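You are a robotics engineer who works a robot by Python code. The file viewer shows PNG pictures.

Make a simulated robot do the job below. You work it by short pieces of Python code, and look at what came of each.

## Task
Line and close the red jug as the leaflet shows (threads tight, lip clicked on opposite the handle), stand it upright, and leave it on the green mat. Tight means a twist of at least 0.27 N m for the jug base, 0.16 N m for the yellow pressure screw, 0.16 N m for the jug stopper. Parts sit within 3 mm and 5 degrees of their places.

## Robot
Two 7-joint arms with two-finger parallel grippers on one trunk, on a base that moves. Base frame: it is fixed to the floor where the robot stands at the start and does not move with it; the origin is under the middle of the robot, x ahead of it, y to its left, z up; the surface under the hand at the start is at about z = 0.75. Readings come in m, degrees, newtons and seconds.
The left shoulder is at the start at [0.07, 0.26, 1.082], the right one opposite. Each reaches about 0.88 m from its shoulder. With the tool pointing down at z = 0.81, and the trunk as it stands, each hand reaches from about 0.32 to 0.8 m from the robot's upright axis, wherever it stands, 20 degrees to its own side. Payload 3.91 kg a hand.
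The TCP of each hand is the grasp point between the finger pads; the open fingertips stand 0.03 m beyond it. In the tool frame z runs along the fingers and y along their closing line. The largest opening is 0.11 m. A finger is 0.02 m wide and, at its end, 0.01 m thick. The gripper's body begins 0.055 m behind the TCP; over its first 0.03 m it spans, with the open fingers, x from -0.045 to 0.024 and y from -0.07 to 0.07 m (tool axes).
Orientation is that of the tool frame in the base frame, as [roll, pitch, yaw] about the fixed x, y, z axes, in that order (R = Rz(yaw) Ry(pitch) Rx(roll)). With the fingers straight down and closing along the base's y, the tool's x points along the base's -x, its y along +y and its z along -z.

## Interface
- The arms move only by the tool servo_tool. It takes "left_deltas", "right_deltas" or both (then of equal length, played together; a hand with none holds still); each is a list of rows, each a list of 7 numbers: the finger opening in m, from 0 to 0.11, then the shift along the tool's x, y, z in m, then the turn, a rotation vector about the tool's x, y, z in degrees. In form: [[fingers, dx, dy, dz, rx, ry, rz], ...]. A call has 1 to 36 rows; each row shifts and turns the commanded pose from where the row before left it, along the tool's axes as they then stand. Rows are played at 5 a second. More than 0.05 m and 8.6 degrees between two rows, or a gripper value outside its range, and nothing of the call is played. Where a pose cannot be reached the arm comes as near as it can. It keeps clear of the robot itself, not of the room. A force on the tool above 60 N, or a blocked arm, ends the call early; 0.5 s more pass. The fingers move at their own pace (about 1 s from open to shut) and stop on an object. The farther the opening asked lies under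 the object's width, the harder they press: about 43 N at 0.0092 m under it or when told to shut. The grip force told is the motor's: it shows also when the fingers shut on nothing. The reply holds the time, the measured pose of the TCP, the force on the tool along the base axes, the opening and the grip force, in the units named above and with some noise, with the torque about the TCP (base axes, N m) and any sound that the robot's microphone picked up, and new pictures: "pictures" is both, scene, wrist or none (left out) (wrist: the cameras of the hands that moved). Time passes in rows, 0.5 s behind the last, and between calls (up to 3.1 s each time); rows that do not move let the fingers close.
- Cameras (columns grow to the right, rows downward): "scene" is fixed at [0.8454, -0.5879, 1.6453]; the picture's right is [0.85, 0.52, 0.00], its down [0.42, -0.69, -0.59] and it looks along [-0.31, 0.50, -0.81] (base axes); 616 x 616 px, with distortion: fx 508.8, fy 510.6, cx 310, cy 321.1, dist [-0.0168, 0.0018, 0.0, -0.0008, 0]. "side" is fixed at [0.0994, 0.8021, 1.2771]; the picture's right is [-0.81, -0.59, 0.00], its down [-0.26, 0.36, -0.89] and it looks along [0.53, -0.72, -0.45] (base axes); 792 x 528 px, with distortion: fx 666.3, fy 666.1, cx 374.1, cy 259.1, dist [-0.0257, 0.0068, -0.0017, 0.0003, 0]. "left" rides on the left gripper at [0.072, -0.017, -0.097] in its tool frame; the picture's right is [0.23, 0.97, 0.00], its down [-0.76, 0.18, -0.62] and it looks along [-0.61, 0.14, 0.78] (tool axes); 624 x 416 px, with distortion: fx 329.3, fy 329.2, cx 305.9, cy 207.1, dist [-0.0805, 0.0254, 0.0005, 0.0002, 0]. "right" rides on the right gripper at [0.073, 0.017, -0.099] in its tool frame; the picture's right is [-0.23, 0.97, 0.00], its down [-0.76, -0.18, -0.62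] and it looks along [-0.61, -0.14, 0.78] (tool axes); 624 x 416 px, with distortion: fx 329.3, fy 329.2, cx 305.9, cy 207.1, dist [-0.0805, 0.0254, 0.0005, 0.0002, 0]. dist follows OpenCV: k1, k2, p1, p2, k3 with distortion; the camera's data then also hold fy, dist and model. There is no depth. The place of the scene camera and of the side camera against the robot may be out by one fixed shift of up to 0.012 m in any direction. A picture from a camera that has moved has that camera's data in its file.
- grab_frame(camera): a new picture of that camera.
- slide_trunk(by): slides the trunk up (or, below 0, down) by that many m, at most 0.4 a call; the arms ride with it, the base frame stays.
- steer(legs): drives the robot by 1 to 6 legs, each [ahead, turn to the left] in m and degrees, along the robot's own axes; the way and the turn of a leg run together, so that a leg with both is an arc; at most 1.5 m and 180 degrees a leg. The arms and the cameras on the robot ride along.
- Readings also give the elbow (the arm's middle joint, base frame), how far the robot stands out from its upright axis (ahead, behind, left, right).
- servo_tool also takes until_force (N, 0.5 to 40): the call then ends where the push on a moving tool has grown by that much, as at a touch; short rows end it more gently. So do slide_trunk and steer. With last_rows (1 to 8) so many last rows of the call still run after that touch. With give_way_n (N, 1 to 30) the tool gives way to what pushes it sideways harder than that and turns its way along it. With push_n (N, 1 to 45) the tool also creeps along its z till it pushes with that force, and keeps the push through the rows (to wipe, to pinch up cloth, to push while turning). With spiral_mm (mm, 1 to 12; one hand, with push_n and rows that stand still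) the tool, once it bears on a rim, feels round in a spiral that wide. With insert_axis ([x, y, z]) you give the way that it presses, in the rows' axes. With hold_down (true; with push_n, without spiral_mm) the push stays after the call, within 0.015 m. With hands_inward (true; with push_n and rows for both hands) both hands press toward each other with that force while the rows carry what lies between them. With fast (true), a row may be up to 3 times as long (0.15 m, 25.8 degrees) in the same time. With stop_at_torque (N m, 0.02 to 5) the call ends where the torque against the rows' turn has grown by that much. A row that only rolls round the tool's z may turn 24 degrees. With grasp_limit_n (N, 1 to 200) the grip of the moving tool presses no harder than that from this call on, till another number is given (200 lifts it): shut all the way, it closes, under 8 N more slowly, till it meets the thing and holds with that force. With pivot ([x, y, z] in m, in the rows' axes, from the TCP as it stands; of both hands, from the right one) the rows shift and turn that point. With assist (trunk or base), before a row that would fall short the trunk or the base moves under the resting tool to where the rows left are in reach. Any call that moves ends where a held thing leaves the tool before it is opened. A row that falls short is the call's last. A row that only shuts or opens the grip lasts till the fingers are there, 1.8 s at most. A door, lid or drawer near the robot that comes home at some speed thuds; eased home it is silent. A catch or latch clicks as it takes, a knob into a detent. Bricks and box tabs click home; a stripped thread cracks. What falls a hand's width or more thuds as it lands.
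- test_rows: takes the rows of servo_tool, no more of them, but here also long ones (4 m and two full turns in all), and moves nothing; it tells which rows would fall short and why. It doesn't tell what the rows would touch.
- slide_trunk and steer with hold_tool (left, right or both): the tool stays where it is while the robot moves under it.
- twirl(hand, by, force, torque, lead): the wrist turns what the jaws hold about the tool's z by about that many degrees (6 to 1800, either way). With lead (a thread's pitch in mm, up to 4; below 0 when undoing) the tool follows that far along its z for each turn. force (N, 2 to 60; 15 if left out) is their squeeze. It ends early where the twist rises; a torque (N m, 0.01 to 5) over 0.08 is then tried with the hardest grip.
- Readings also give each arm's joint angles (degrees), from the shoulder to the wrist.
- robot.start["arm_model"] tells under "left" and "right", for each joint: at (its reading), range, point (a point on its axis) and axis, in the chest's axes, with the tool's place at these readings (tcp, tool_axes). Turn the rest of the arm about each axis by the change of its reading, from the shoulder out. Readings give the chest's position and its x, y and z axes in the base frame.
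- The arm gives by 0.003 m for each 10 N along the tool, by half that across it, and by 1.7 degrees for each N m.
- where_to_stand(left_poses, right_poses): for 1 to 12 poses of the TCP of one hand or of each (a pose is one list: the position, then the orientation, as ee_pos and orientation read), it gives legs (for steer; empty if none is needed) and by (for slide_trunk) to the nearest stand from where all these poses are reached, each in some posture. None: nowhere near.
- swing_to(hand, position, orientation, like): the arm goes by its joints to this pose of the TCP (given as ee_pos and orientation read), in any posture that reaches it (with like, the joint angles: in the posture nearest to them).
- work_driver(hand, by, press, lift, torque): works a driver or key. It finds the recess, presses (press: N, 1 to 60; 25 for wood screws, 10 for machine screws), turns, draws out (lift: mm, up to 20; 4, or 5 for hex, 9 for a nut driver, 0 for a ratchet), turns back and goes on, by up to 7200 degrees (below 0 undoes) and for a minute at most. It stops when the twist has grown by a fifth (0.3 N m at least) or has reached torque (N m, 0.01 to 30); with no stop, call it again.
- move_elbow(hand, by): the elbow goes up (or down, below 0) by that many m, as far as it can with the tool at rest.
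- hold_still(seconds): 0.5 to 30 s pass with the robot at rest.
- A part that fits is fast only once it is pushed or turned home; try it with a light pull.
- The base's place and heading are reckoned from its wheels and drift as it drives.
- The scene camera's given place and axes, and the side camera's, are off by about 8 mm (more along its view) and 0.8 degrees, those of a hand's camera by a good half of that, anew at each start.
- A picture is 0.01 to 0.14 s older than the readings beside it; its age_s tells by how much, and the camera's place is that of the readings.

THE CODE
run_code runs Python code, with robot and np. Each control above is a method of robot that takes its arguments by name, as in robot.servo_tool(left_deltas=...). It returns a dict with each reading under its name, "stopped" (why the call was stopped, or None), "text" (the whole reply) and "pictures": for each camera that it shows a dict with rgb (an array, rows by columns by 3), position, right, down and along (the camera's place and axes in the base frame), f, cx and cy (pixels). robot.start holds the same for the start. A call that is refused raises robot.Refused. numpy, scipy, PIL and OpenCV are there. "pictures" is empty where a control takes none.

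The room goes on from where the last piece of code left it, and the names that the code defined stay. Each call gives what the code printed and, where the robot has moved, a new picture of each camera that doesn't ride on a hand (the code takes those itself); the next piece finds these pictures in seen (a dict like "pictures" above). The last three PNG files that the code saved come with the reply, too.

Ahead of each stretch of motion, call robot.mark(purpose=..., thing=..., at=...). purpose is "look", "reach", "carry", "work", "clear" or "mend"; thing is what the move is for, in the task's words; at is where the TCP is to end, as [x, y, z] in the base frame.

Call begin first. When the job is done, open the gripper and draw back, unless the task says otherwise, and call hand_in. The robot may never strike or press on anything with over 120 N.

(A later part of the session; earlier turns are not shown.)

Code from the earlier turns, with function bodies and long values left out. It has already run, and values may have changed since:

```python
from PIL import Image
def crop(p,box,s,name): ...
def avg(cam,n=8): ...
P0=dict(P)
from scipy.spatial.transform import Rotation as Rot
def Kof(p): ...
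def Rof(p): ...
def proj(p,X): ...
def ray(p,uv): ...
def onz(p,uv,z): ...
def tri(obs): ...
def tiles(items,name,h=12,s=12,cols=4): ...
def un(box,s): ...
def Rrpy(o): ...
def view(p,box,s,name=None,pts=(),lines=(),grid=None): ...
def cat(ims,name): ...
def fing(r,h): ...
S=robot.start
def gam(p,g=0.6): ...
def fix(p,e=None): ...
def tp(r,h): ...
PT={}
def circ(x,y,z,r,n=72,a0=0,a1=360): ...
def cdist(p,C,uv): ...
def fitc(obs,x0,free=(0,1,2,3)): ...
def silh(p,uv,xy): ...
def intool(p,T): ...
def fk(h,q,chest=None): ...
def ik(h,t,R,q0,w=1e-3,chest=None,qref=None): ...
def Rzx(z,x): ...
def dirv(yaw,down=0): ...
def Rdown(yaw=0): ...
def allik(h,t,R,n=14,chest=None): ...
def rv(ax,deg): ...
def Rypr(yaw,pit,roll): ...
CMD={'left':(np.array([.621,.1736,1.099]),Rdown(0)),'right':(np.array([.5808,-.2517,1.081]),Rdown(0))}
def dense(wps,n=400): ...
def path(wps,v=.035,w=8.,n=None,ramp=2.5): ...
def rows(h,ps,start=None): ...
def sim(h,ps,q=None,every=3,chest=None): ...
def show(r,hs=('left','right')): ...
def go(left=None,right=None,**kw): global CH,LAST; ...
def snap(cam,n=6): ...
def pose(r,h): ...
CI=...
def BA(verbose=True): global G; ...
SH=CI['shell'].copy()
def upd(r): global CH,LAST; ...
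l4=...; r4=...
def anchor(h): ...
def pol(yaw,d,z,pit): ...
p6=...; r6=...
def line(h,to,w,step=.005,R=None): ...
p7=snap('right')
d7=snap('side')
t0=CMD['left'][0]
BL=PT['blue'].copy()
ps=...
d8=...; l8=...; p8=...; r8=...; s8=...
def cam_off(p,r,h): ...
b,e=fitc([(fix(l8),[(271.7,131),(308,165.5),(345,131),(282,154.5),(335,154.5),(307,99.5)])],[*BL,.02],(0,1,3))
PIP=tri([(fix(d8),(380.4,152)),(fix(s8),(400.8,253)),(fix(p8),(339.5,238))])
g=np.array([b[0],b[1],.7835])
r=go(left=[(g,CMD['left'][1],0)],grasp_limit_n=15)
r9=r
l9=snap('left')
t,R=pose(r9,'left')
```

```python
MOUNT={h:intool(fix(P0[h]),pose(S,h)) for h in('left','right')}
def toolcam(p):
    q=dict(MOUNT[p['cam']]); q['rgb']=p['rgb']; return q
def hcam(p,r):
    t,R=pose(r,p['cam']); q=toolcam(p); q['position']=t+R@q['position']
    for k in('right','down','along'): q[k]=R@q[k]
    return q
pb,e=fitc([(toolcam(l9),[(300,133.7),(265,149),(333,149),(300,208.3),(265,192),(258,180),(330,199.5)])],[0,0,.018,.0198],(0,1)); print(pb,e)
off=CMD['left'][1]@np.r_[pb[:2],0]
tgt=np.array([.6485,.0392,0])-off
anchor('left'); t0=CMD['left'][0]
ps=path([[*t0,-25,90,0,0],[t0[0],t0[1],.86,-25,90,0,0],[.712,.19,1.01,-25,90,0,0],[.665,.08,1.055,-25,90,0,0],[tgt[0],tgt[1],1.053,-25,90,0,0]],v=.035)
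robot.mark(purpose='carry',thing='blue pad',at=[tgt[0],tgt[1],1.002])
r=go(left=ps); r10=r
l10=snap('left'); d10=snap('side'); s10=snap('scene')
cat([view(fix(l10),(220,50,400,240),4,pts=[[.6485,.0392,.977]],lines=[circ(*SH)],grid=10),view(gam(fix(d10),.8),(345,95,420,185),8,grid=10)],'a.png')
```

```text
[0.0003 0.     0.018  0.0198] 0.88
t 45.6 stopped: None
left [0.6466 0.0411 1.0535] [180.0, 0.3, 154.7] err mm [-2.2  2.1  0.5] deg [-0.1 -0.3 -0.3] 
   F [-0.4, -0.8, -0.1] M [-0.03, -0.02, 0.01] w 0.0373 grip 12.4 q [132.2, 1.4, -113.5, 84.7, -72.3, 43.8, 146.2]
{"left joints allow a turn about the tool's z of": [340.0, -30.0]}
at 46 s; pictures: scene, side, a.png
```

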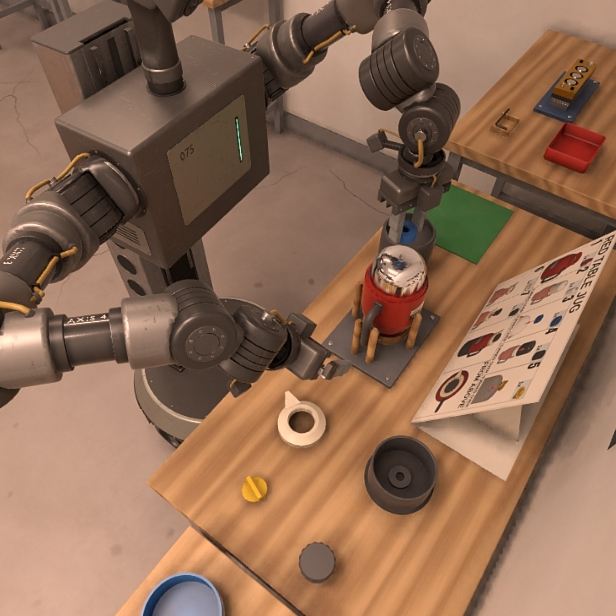

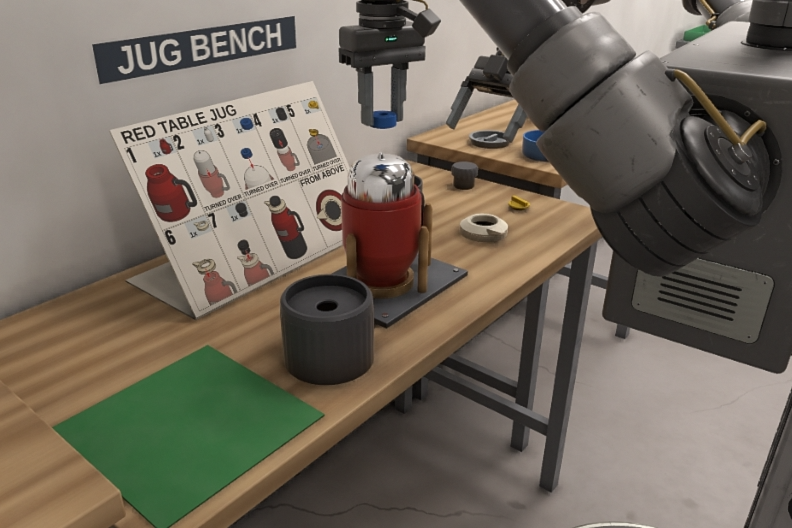

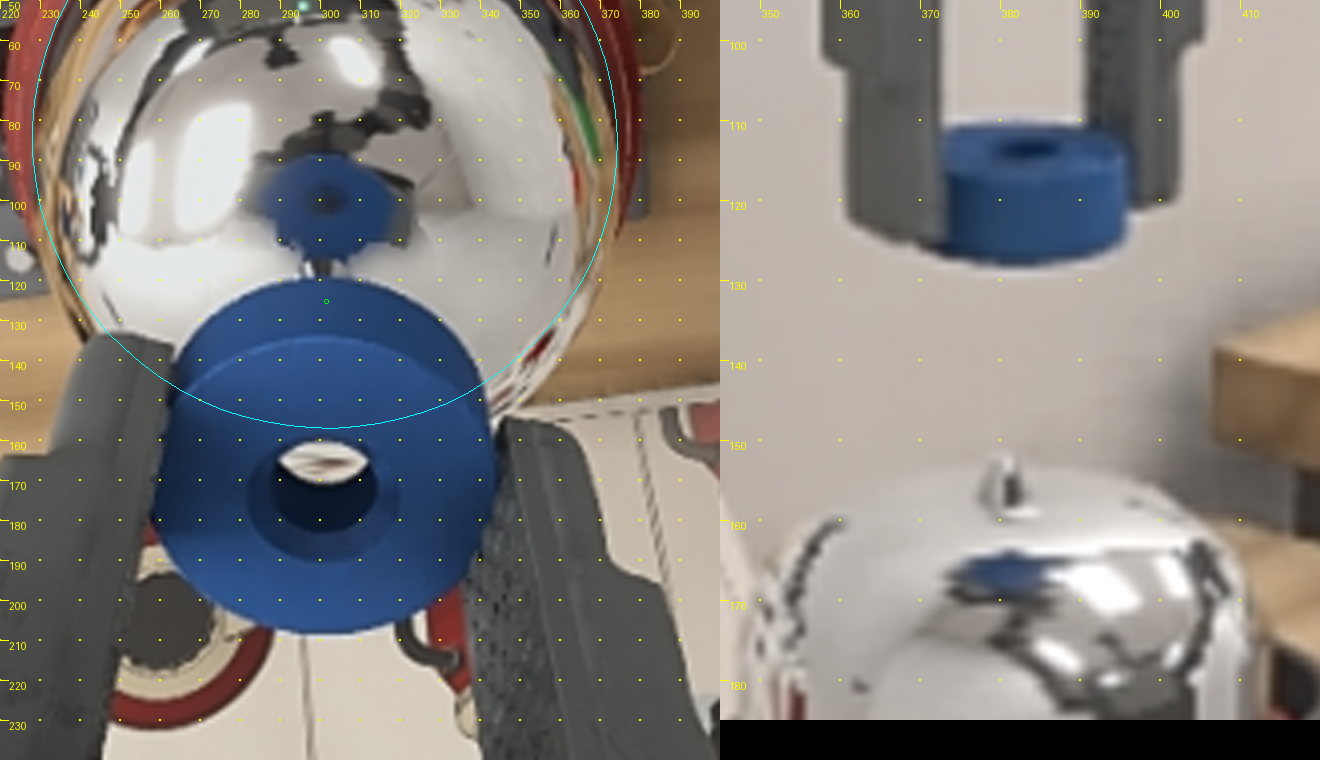

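```python
print(cam_off(l9,r9,'left'),cam_off(l10,r10,'left'))
view(fix(s10),(380,205,435,270),14,'a.png',grid=5)
print(fitc([(hcam(l10,r10),[(221,75),(222,100),(229.5,125),(378,75),(375.5,105),(367,128)])],[*SH[:2],.9206,.056],(0,1,3)))
view(gam(hcam(l10,r10),.8),(200,0,400,170),5.5,'b.png',grid=10,lines=[circ(*SH)],pts=[[.6485,.0392,.977],[.6485,.0392,.968]])
```

```text
(array([ 74.3, -17.2, -97.3]), array([-0.09,  0.  , -0.08])) (array([ 72.9, -18.2, -97.7]), array([ 0.07,  0.04, -0.13]))
(array([0.6533, 0.0373, 0.9206, 0.0583]), 0.67)
at 46 s; pictures: a.png, b.png
```

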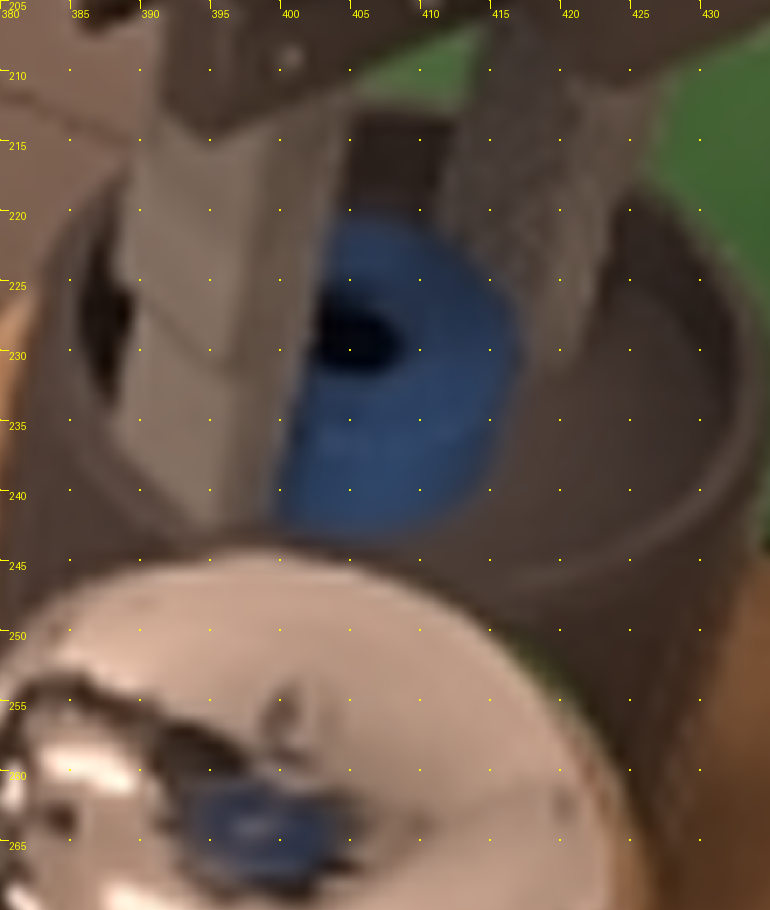

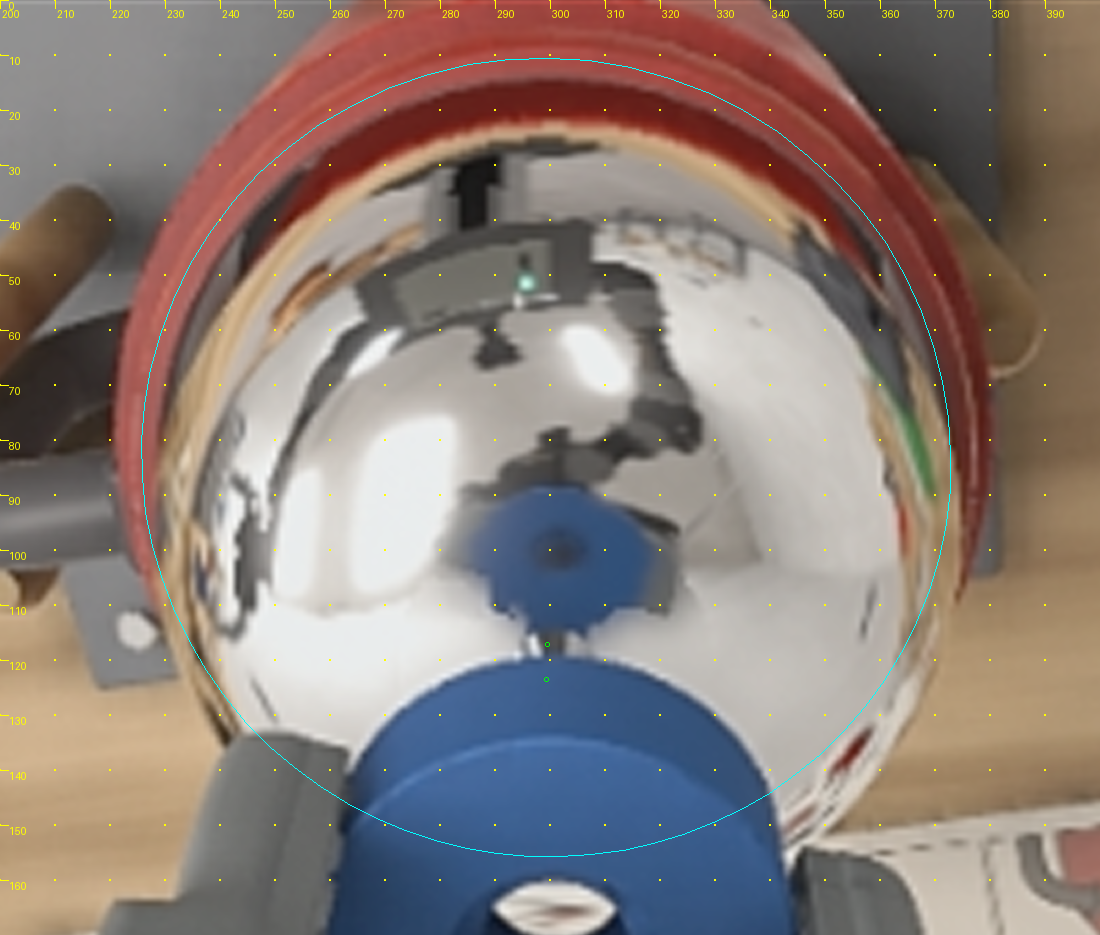

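```python
a=tri([(fix(d10),(383.2,113.7)),(fix(s10),(405,228.3))]); b=tri([(fix(d10),(380.5,152)),(fix(s10),(400.9,253.5))]); print(a,b,b[0]-a[0])
H=hcam(l10,r10)
print(fitc([(H,[(299,14),(270,19),(250,32),(235,54),(229.5,75),(330,20),(352,35),(367,56)])],SH,(0,1,3)))
print(onz(H,(300.7,113.5),.968), pose(r10,'left')[0]+pose(r10,'left')[1]@[.0003,0,.033])
```

```text
(array([0.6451, 0.0395, 1.0367]), [array([-0.6, -0.2]), array([-0.5,  0.1])]) (array([0.649 , 0.0382, 0.9787]), [array([0.4, 0.1]), array([ 0.3, -0.1])]) [ 0.0039 -0.0013 -0.0581]
(array([0.6502, 0.0389, 0.9206, 0.0528]), 0.55)
[0.6463 0.0404 0.968 ] [0.6465 0.0412 1.0205]
at 46 s; pictures: none, as the robot has not moved
```

```python
t0=CMD['left'][0]; g=np.array([t0[0]+.0035,t0[1]-.0018,1.016])
r=go(left=path([[*t0,-25,90,0,0],[*g,-25,90,0,0]],v=.015)); r11=r
l11=snap('left'); d11=snap('side'); s11=snap('scene'); p11=snap('right'); print(cam_off(l11,r11,'left'))
Ls=[circ(.649,.0382,.9992,.02),circ(.649,.0382,.984,.02),circ(.649,.0382,.9992,.0065)]
cat([view(fix(s11),(380,220,430,275),10,lines=Ls),view(gam(fix(d11),.8),(355,120,410,175),10,lines=Ls),view(gam(fix(p11),.8),(310,210,370,255),8,lines=Ls)],'a.png')
view(gam(hcam(l11,r11),.8),(190,0,410,220),4.5,'b.png',grid=10,lines=[circ(*pose(r11,'left')[0][:2],.9206,.0528)])
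```

```text
t 47.1 stopped: None
left [0.6496 0.0389 1.0173] [-179.9, 0.3, 154.7] err mm [-2.7  1.7  1.3] deg [-0.2 -0.2 -0.3] 
   F [-1.1, 0.7, -0.2] M [-0.01, -0.01, -0.03] w 0.0373 grip 13.0 q [128.0, 2.0, -112.9, 86.8, -70.7, 38.9, 148.6]
{"left joints allow a turn about the tool's z of": [340.0, -20.0]}
(array([ 71.6, -16.2, -96.9]), array([ 0.03,  0.09, -0.12]))
at 47 s; pictures: scene, side, a.png, b.png
```

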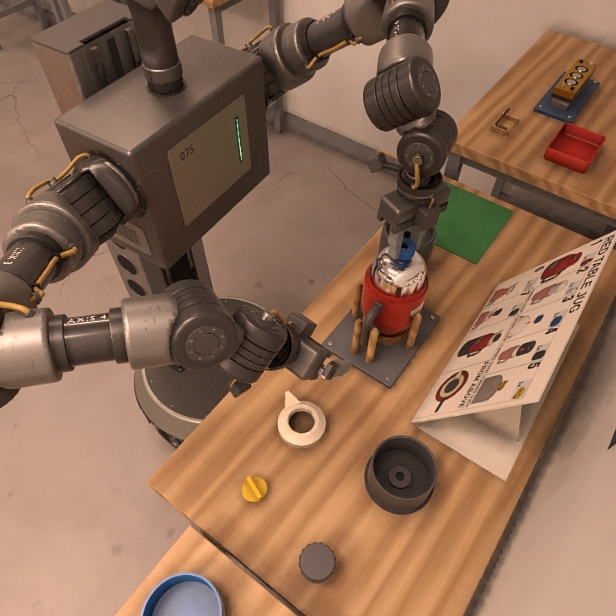

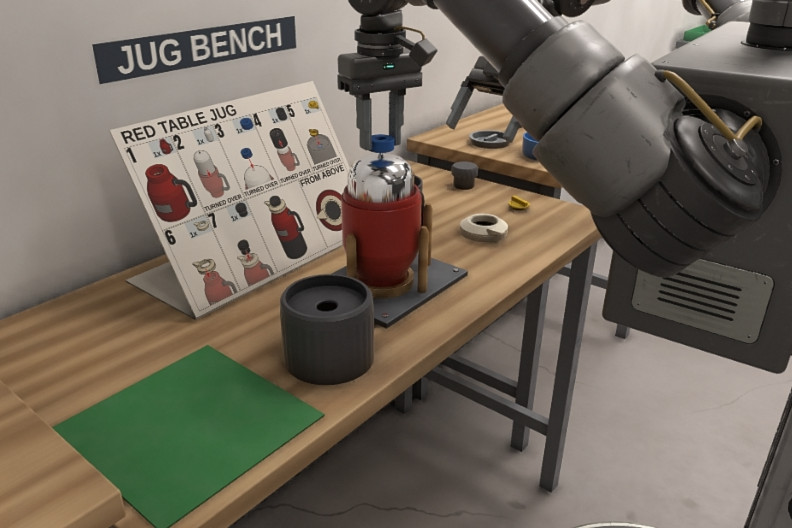

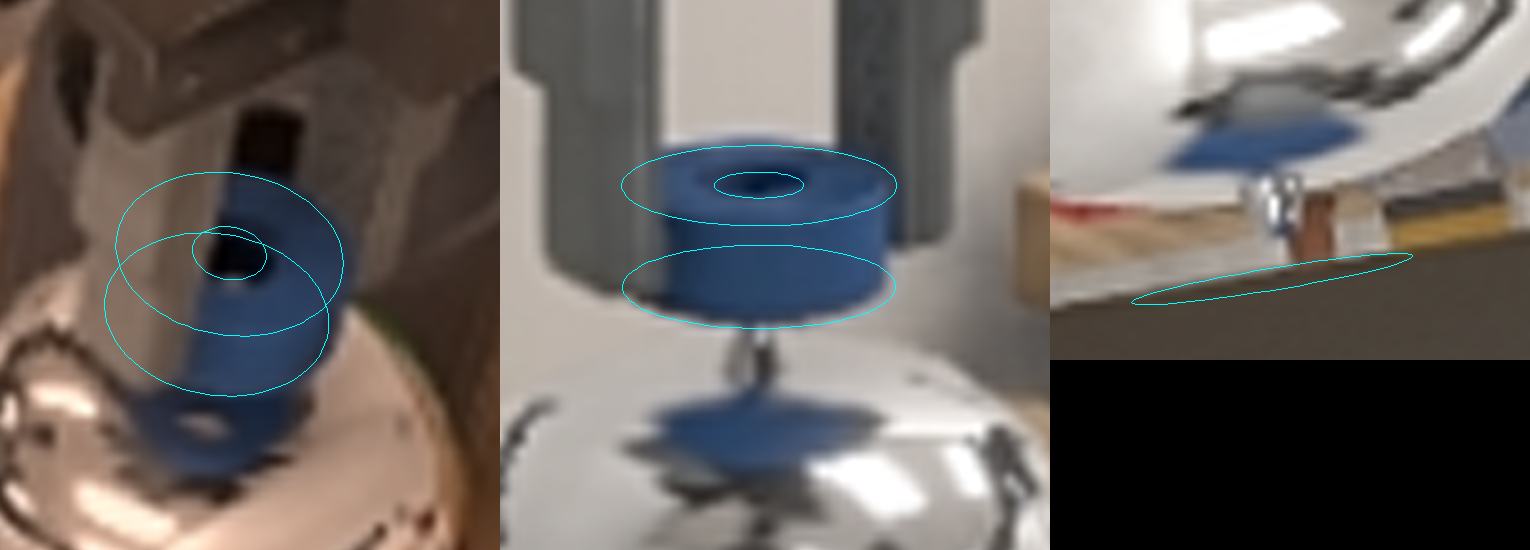

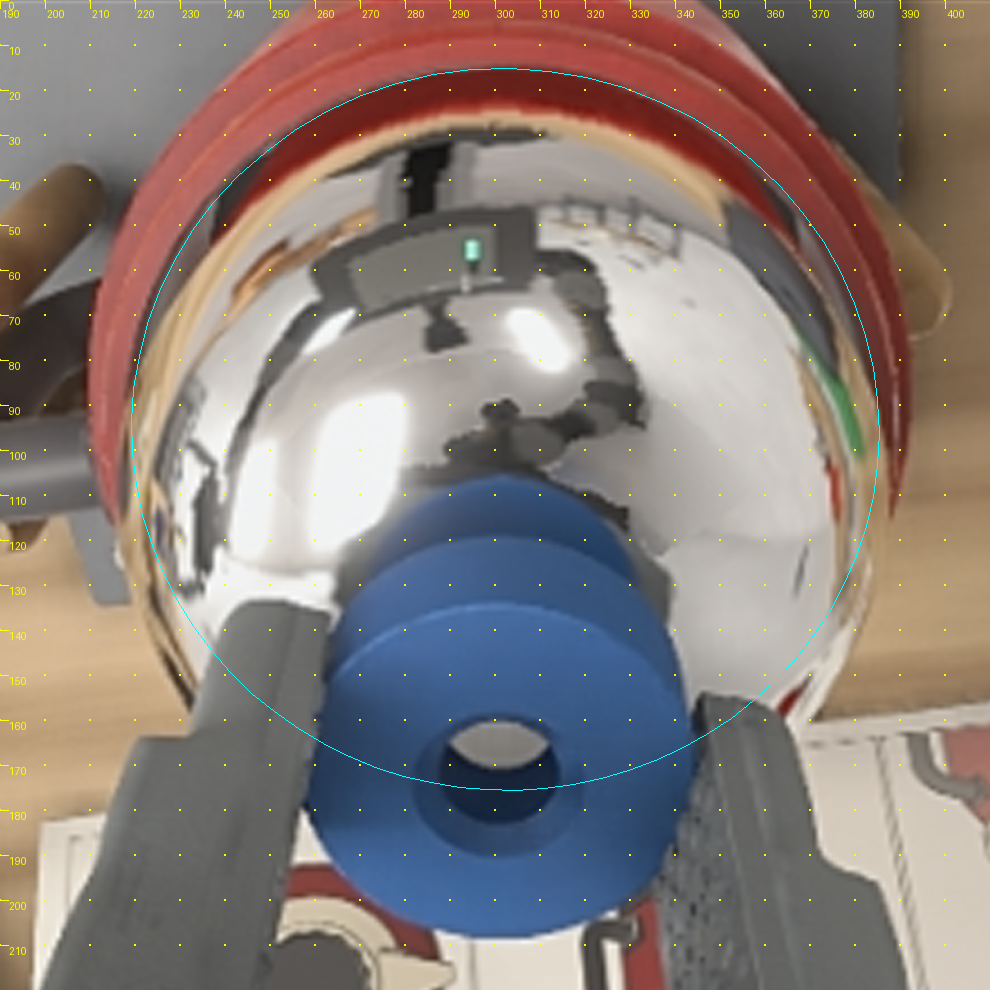

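```python
t0=CMD['left'][0]
r=go(left=line('left',t0+[-.0003,0,-.020],0,.0025),until_force=3); r12=r
l12=snap('left'); d12=snap('side'); p12=snap('right')
cat([view(gam(toolcam(l12),.7),(240,110,360,220),5),view(gam(fix(d12),.8),(355,120,410,175),10),view(gam(fix(p12),.8),(310,210,370,255),8)],'a.png')
```

```text
t 49.3 stopped: stopped in row 8 (left hand): the force on the tool changed by as much as was asked; the commanded pose now lies on the row's line, as far along as the tool got
left [0.6501 0.0388 1.0046] [-179.9, 0.3, 154.7] err mm [-1.9  1.6  8.6] deg [-0.2 -0.2 -0.3] 
   F [0.0, 0.8, 0.4] M [-0.02, 0.01, -0.01] w 0.0373 grip 12.5 q [126.4, 2.2, -112.7, 87.7, -70.3, 37.0, 149.5]
{"left joints allow a turn about the tool's z of": [340.0, -20.0], 'stopped in row 8 (left hand)': "the force on the tool changed by as much as was asked; the commanded pose now lies on the row's line, as far along as the tool got"}
at 49 s; pictures: scene, side, a.png
```

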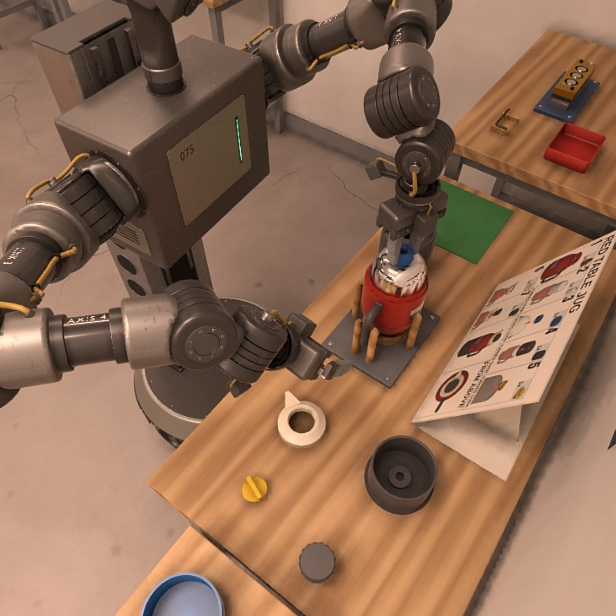

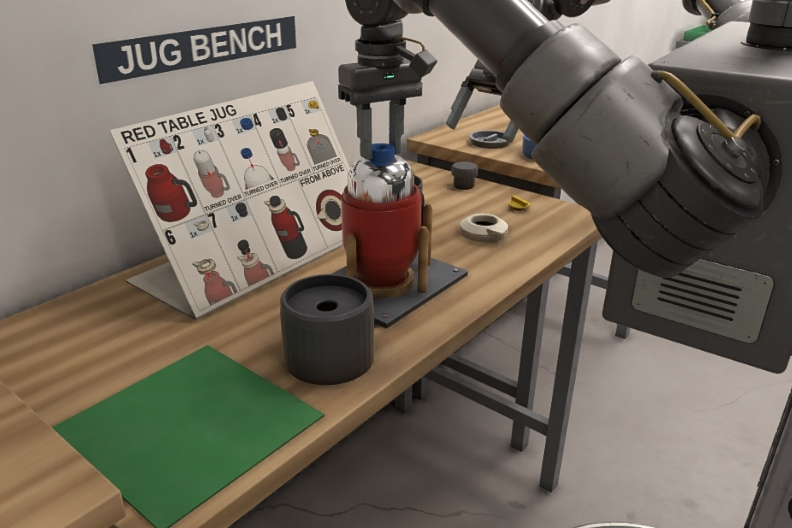

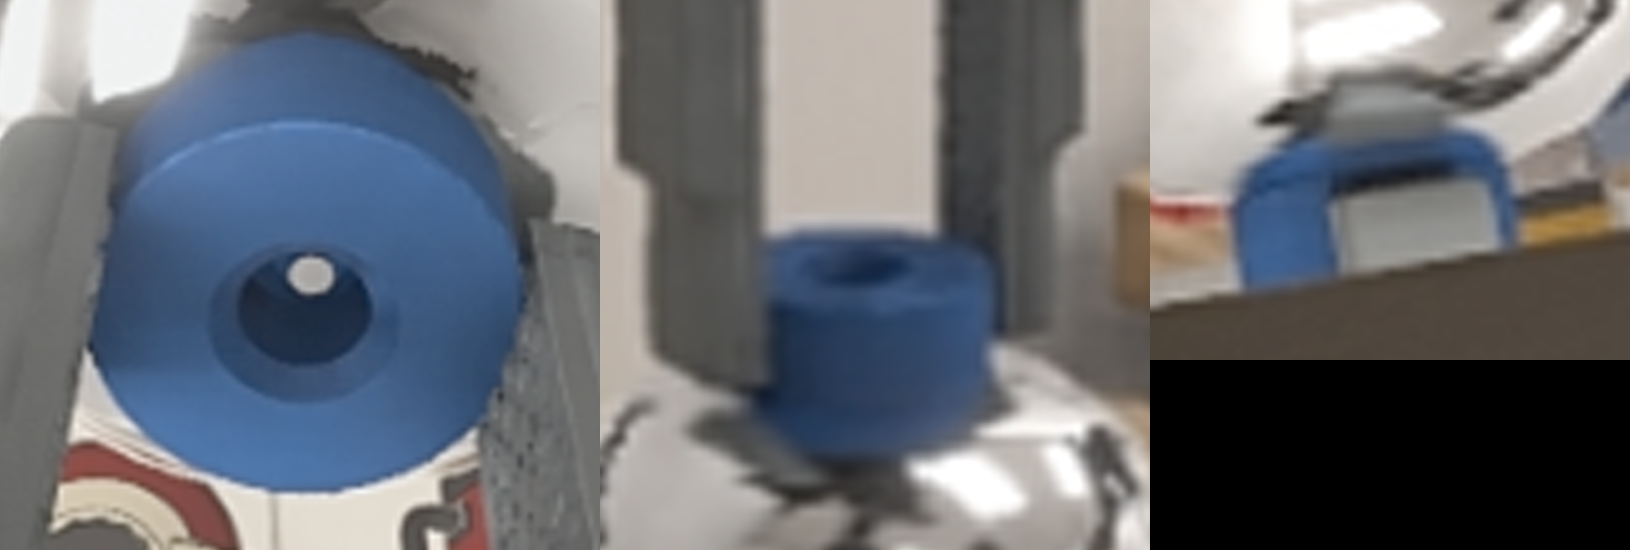

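```python
t0=CMD['left'][0]; R0=CMD['left'][1]
robot.mark(purpose='work',thing='blue pad',at=list(t0-[0,0,.003]))
r=go(left=[(t0-[0,0,.0015],R0,0),(t0-[0,0,.003],R0,0)])
BS=CI['basein'].copy(); bx,by=BS[0]+.0005,BS[1]+.0015
t1=CMD['left'][0]
robot.mark(purpose='clear',thing='blue pad',at=[t1[0],t1[1],1.035])
r=go(left=[(t1,R0,.07)])
ps=path([[*t1,-25,90,0,.07],[t1[0],t1[1],1.03,-25,90,0,.07],[.64,.08,1.045,-25,90,0,.07],[bx+.008,by-.025,1.0,-25,90,0,.07],[bx,by,.94,-25,90,0,.07],[bx,by,.90,-25,90,0,.07]],v=.03)
t=robot.test_rows(left_deltas=rows('left',ps+[(np.array([bx,by,.862]),R0,.07)]))['text']; print(t)
if t.startswith('every'):
    robot.mark(purpose='reach',thing='jug base',at=[bx,by,.864])
    r=go(left=ps); r13=r
    l13=snap('left'); d13=snap('side'); s13=snap('scene'); p13=snap('right'); print(cam_off(l13,r13,'left'))
    view(gam(hcam(l13,r13),.7),(170,20,440,260),4,'a.png',grid=10,lines=[circ(*pose(r13,'left')[0][:2],*BS[2:])])
    cat([view(fix(s13),(370,225,430,285),9),view(gam(fix(d13),.8),(355,120,410,175),10),view(gam(fix(p13),.8),(310,210,370,255),8)],'b.png')
```

```text
t 49.7 stopped: None
left [0.65   0.0387 1.0046] [-179.9, 0.3, 154.7] err mm [-0.1 -0.1  3. ] deg [0. 0. 0.] 
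   F [1.0, 0.4, 5.3] M [0.02, 0.05, -0.04] w 0.0373 grip 12.6 q [126.4, 2.2, -112.6, 87.7, -70.3, 36.9, 149.5]
{"left joints allow a turn about the tool's z of": [340.0, -20.0]}
t 50.9 stopped: None
left [0.6503 0.0385 1.0044] [-179.9, 0.2, 154.7] err mm [ 0.2 -0.3  2.8] deg [0.  0.1 0. ] 
   F [0.2, 0.2, 0.2] M [-0.01, -0.01, 0.01] w 0.0706 grip 0.0 q [126.4, 2.1, -112.6, 87.6, -70.4, 37.0, 149.5]
{'left_mean force': [-0.12, 0.01, 0.08], 'right_mean force': [0.24, -0.19, 0.1], "left joints allow a turn about the tool's z of": [340.0, -20.0]}
every row is in reach
t 54.3 stopped: None
left [0.5934 0.2378 0.8996] [179.9, 0.0, 155.2] err mm [-0.2  0.2 -0.4] deg [ 0.1 -0.   0.2] 
   F [-0.7, -0.4, -0.3] M [0.0, 0.01, 0.01] w 0.0706 grip 0.1 q [121.8, 32.0, -121.2, 119.8, -65.6, 16.7, 149.2]
{"left joints allow a turn about the tool's z of": [320.0, -20.0]}
(array([ 72.7, -17.5, -96. ]), array([ 0.02,  0.17, -0.14]))
at 54 s; pictures: scene, side, a.png, b.png
```

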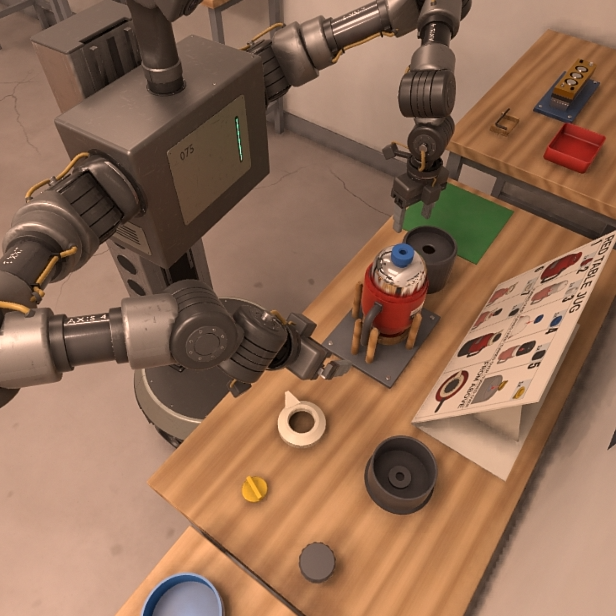

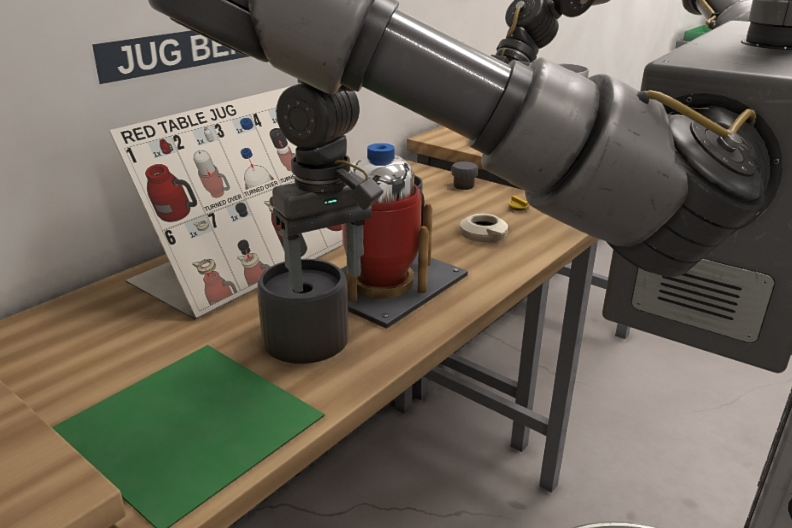

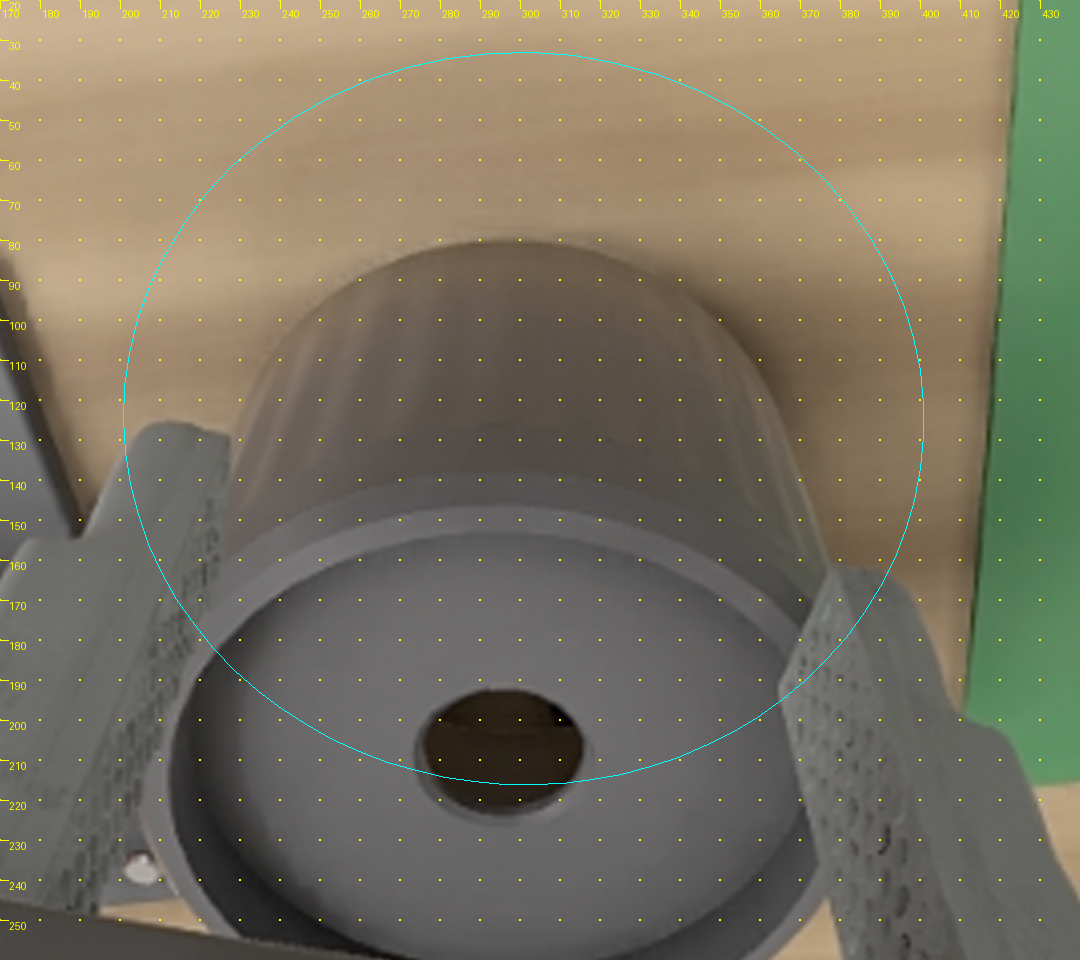

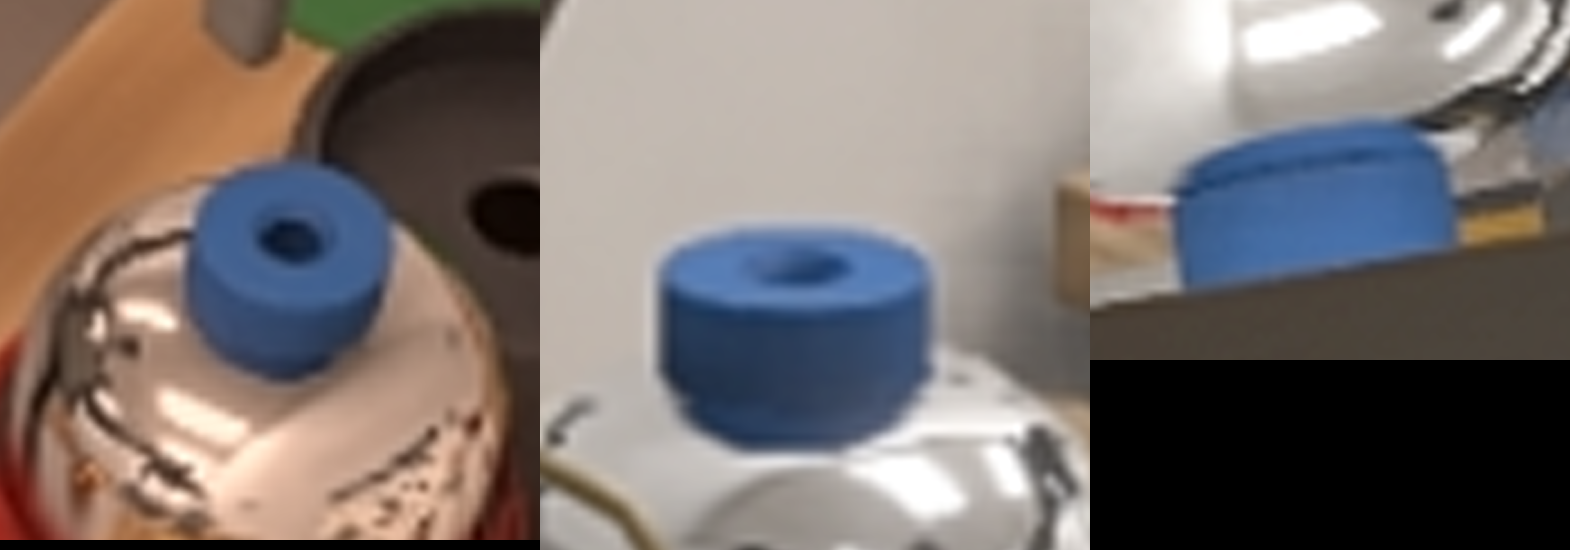

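```python
H=hcam(l13,r13)
B2,e=fitc([(H,[(296,153),(260,158.5),(235,172),(217,193),(212,215),(217,238),(228,253),(330,157),(355,169),(368,181),(375,245),(366,256)])],[.64,.21,BS[2],BS[3]],(0,1)); print(B2,e,B2-BS)
print(onz(H,(296,208.5),.833), tri([(fix(d13),(302.5,288)),(fix(s13),(427.5,248.5))]))
df=np.abs(s13['rgb'].astype(int)-s8['rgb']).clip(0,255).astype(np.uint8)
s14=snap('scene'); print(np.abs(s14['rgb'].astype(int)-s13['rgb'])[220:290,400:460].mean())
Image.fromarray(df).save('a.png')
print('pad',tri([(fix(d13),(380.8,146.6)),(fix(s13),(402.6,250.5))]))
```

```text
[0.6508 0.2231 0.8487 0.0524] 2.56 [ 0.0577 -0.013   0.      0.    ]
[0.6504 0.2223 0.833 ] (array([0.6488, 0.2204, 0.8328]), [array([0.3, 0.1]), array([ 0.2, -0. ])])
0.3542063492063492
pad (array([0.65  , 0.0379, 0.9869]), [array([-0.3, -0.1]), array([-0.3,  0. ])])
at 54 s; pictures: a.png
```

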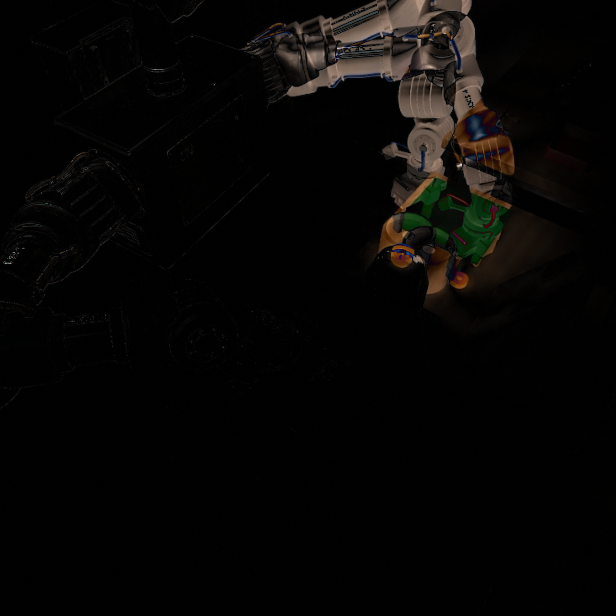

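```python
t0=CMD['left'][0]; bx,by=.6505,.2222
robot.mark(purpose='reach',thing='jug base',at=[bx,by,.864])
r=go(left=path([[*t0,-25,90,0,.07],[bx-.01,by+.003,.896,-25,90,0,.07],[bx,by,.886,-25,90,0,.07]],v=.02)); r14=r
l14=snap('left'); H=hcam(l14,r14)
view(gam(H,.7),(170,20,440,260),4,'a.png',grid=10,lines=[circ(*pose(r14,'left')[0][:2],*BS[2:]),circ(*pose(r14,'left')[0][:2],.833,.0137)])
```

```text
t 55.7 stopped: None
left [0.6508 0.2232 0.8853] [179.9, -0.1, 155.2] err mm [ 0.3  1.  -0.7] deg [0.1 0.  0.2] 
   F [-0.5, -0.1, 0.6] M [0.0, -0.01, 0.0] w 0.0706 grip 0.1 q [118.4, 26.1, -123.4, 105.7, -64.3, 19.2, 141.6]
{"left joints allow a turn about the tool's z of": [320.0, -30.0]}
at 56 s; pictures: scene, side, a.png
```

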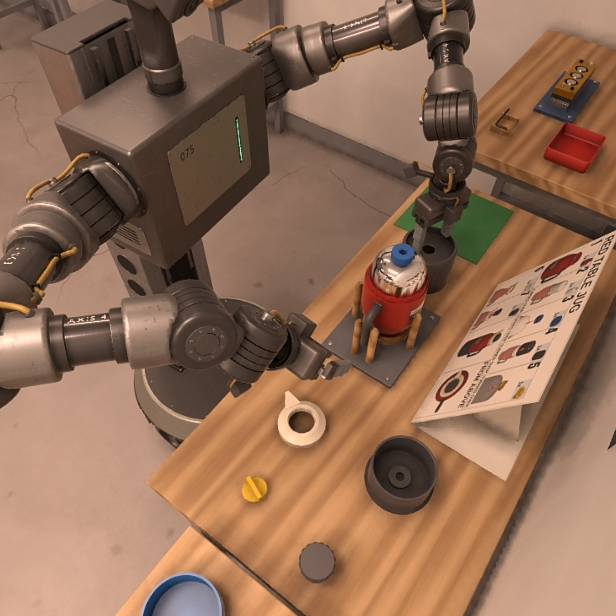

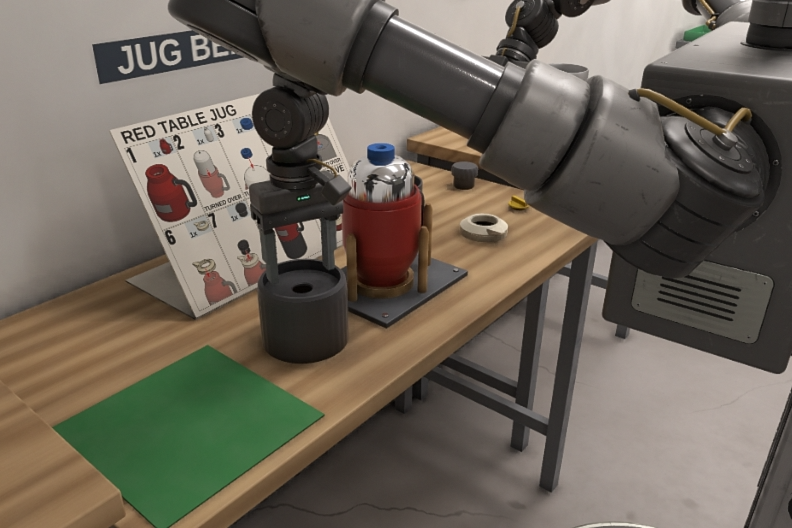

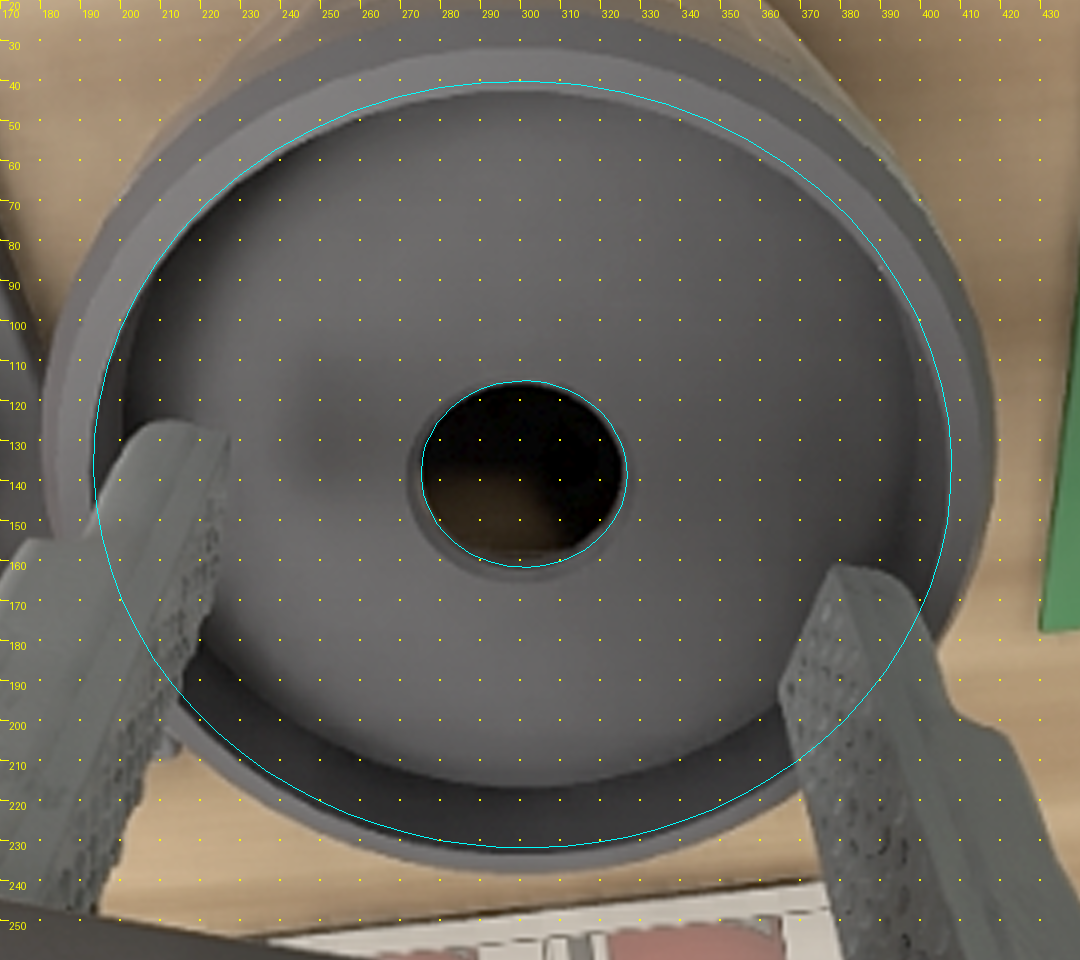

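```python
t0=CMD['left'][0]; g=np.array([t0[0]+.0007,t0[1]-.0005,.8655])
r=go(left=path([[*t0,-25,90,0,.07],[*g,-25,90,0,.075]],v=.012))
r=go(left=[(g,CMD['left'][1],.10)],grasp_limit_n=35); r15=r
l15=snap('left'); H=hcam(l15,r15)
view(gam(H,.7),(150,20,460,290),3.6,'a.png',grid=10,lines=[circ(*pose(r15,'left')[0][:2],*BS[2:]),circ(*pose(r15,'left')[0][:2],.833,.0137)])
```

```text
t 57.0 stopped: None
left [0.6501 0.2221 0.8638] [179.9, 0.0, 155.2] err mm [-1.1  0.4 -1.7] deg [ 0.1 -0.   0.2] 
   F [-0.1, 0.4, 0.5] M [0.0, -0.02, 0.01] w 0.0744 grip 0.1 q [115.9, 26.1, -123.7, 105.4, -63.4, 16.8, 141.6]
{"left joints allow a turn about the tool's z of": [320.0, -30.0]}
t 62.2 stopped: None
left [0.6505 0.2221 0.8635] [179.9, 0.0, 155.2] err mm [-0.7  0.4 -2. ] deg [ 0.1 -0.   0.2] 
   F [0.1, -0.6, -0.4] M [-0.02, -0.01, 0.01] w 0.0884 grip 0.2 q [115.9, 26.0, -123.7, 105.4, -63.3, 16.7, 141.6]
{'left_mean force': [0.16, 0.26, 0.11], 'right_mean force': [0.08, 0.07, -0.11], "left joints allow a turn about the tool's z of": [320.0, -30.0]}
at 65 s; pictures: scene, side, a.png
```

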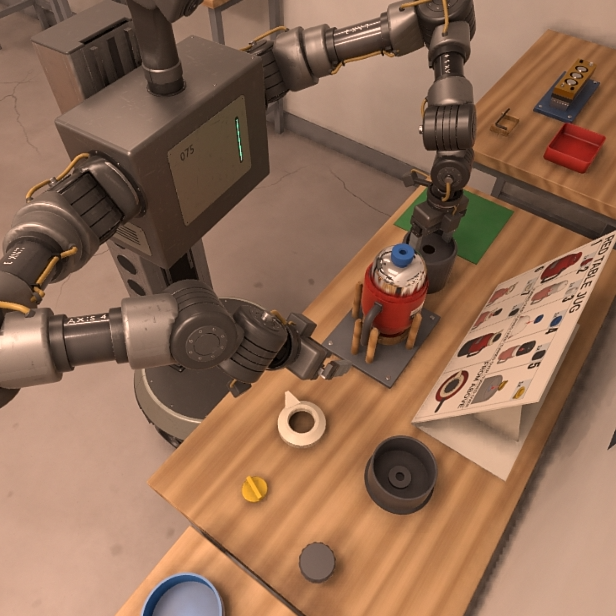

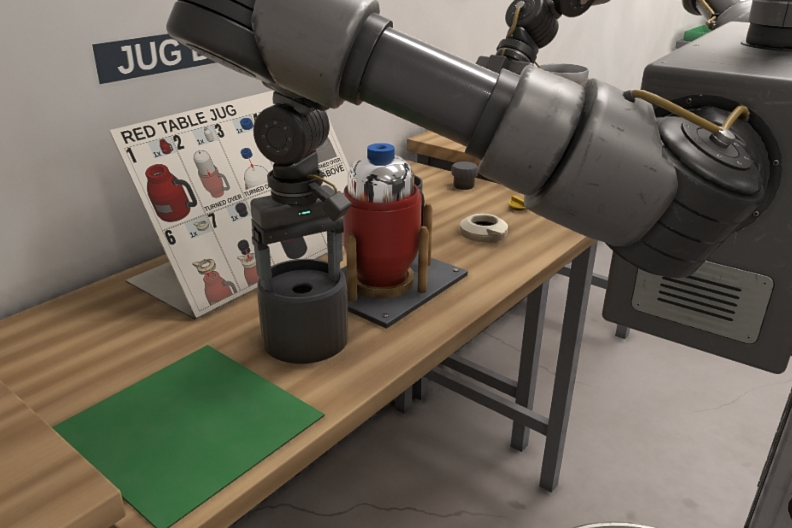

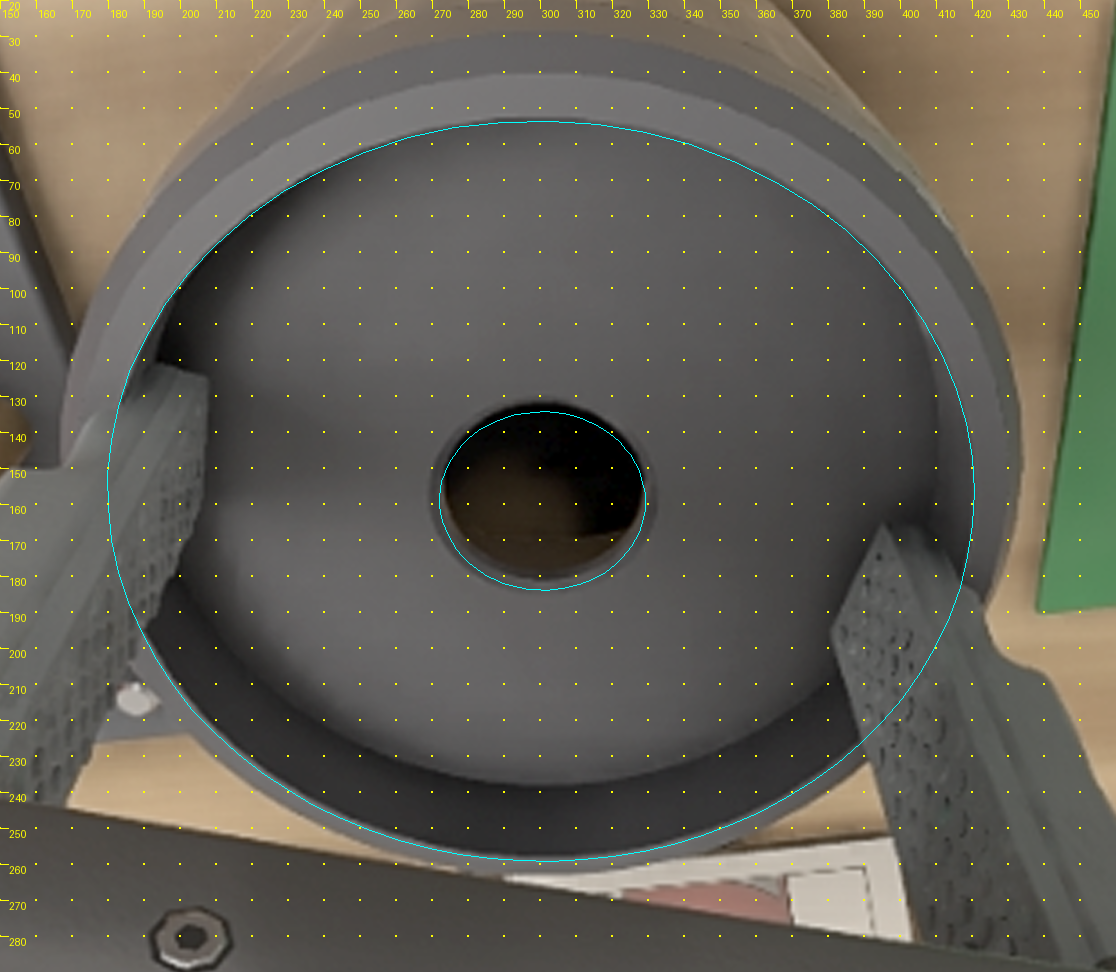

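```python
print(onz(toolcam(l15),[(207.8,124.5),(395.5,164.5)],.0288))
t0=CMD['left'][0]
robot.mark(purpose='carry',thing='jug base',at=[SH[0],SH[1],1.033])
r=go(left=path([[*t0,-25,90,0,.10],[*(t0+[0,0,.02]),-25,90,0,.10]],v=.012,ramp=1.5)); r16=r
l16=snap('left'); d16=snap('side')
Ls=[circ(0,0,.0148,BS[3]),circ(0,0,.0305,.0137)]
cat([view(gam(toolcam(l16),.7),(150,20,460,290),2.6,lines=Ls),view(gam(fix(d16),.7),(240,200,370,380),4)],'a.png')
```

```text
[[ 0.0095 -0.0445  0.0288]
 [ 0.0096  0.0445  0.0288]]
t 66.3 stopped: None
left [0.6508 0.2235 0.8844] [-180.0, 0.0, 155.2] err mm [-0.4  1.8 -1.1] deg [-0.   0.   0.2] 
   F [-0.6, 0.8, -1.4] M [0.03, -0.02, 0.01] w 0.0884 grip 0.1 q [117.9, 26.4, -122.8, 105.4, -64.8, 18.8, 141.3]
{"left joints allow a turn about the tool's z of": [320.0, -30.0]}
at 71 s; pictures: scene, side, a.png
```

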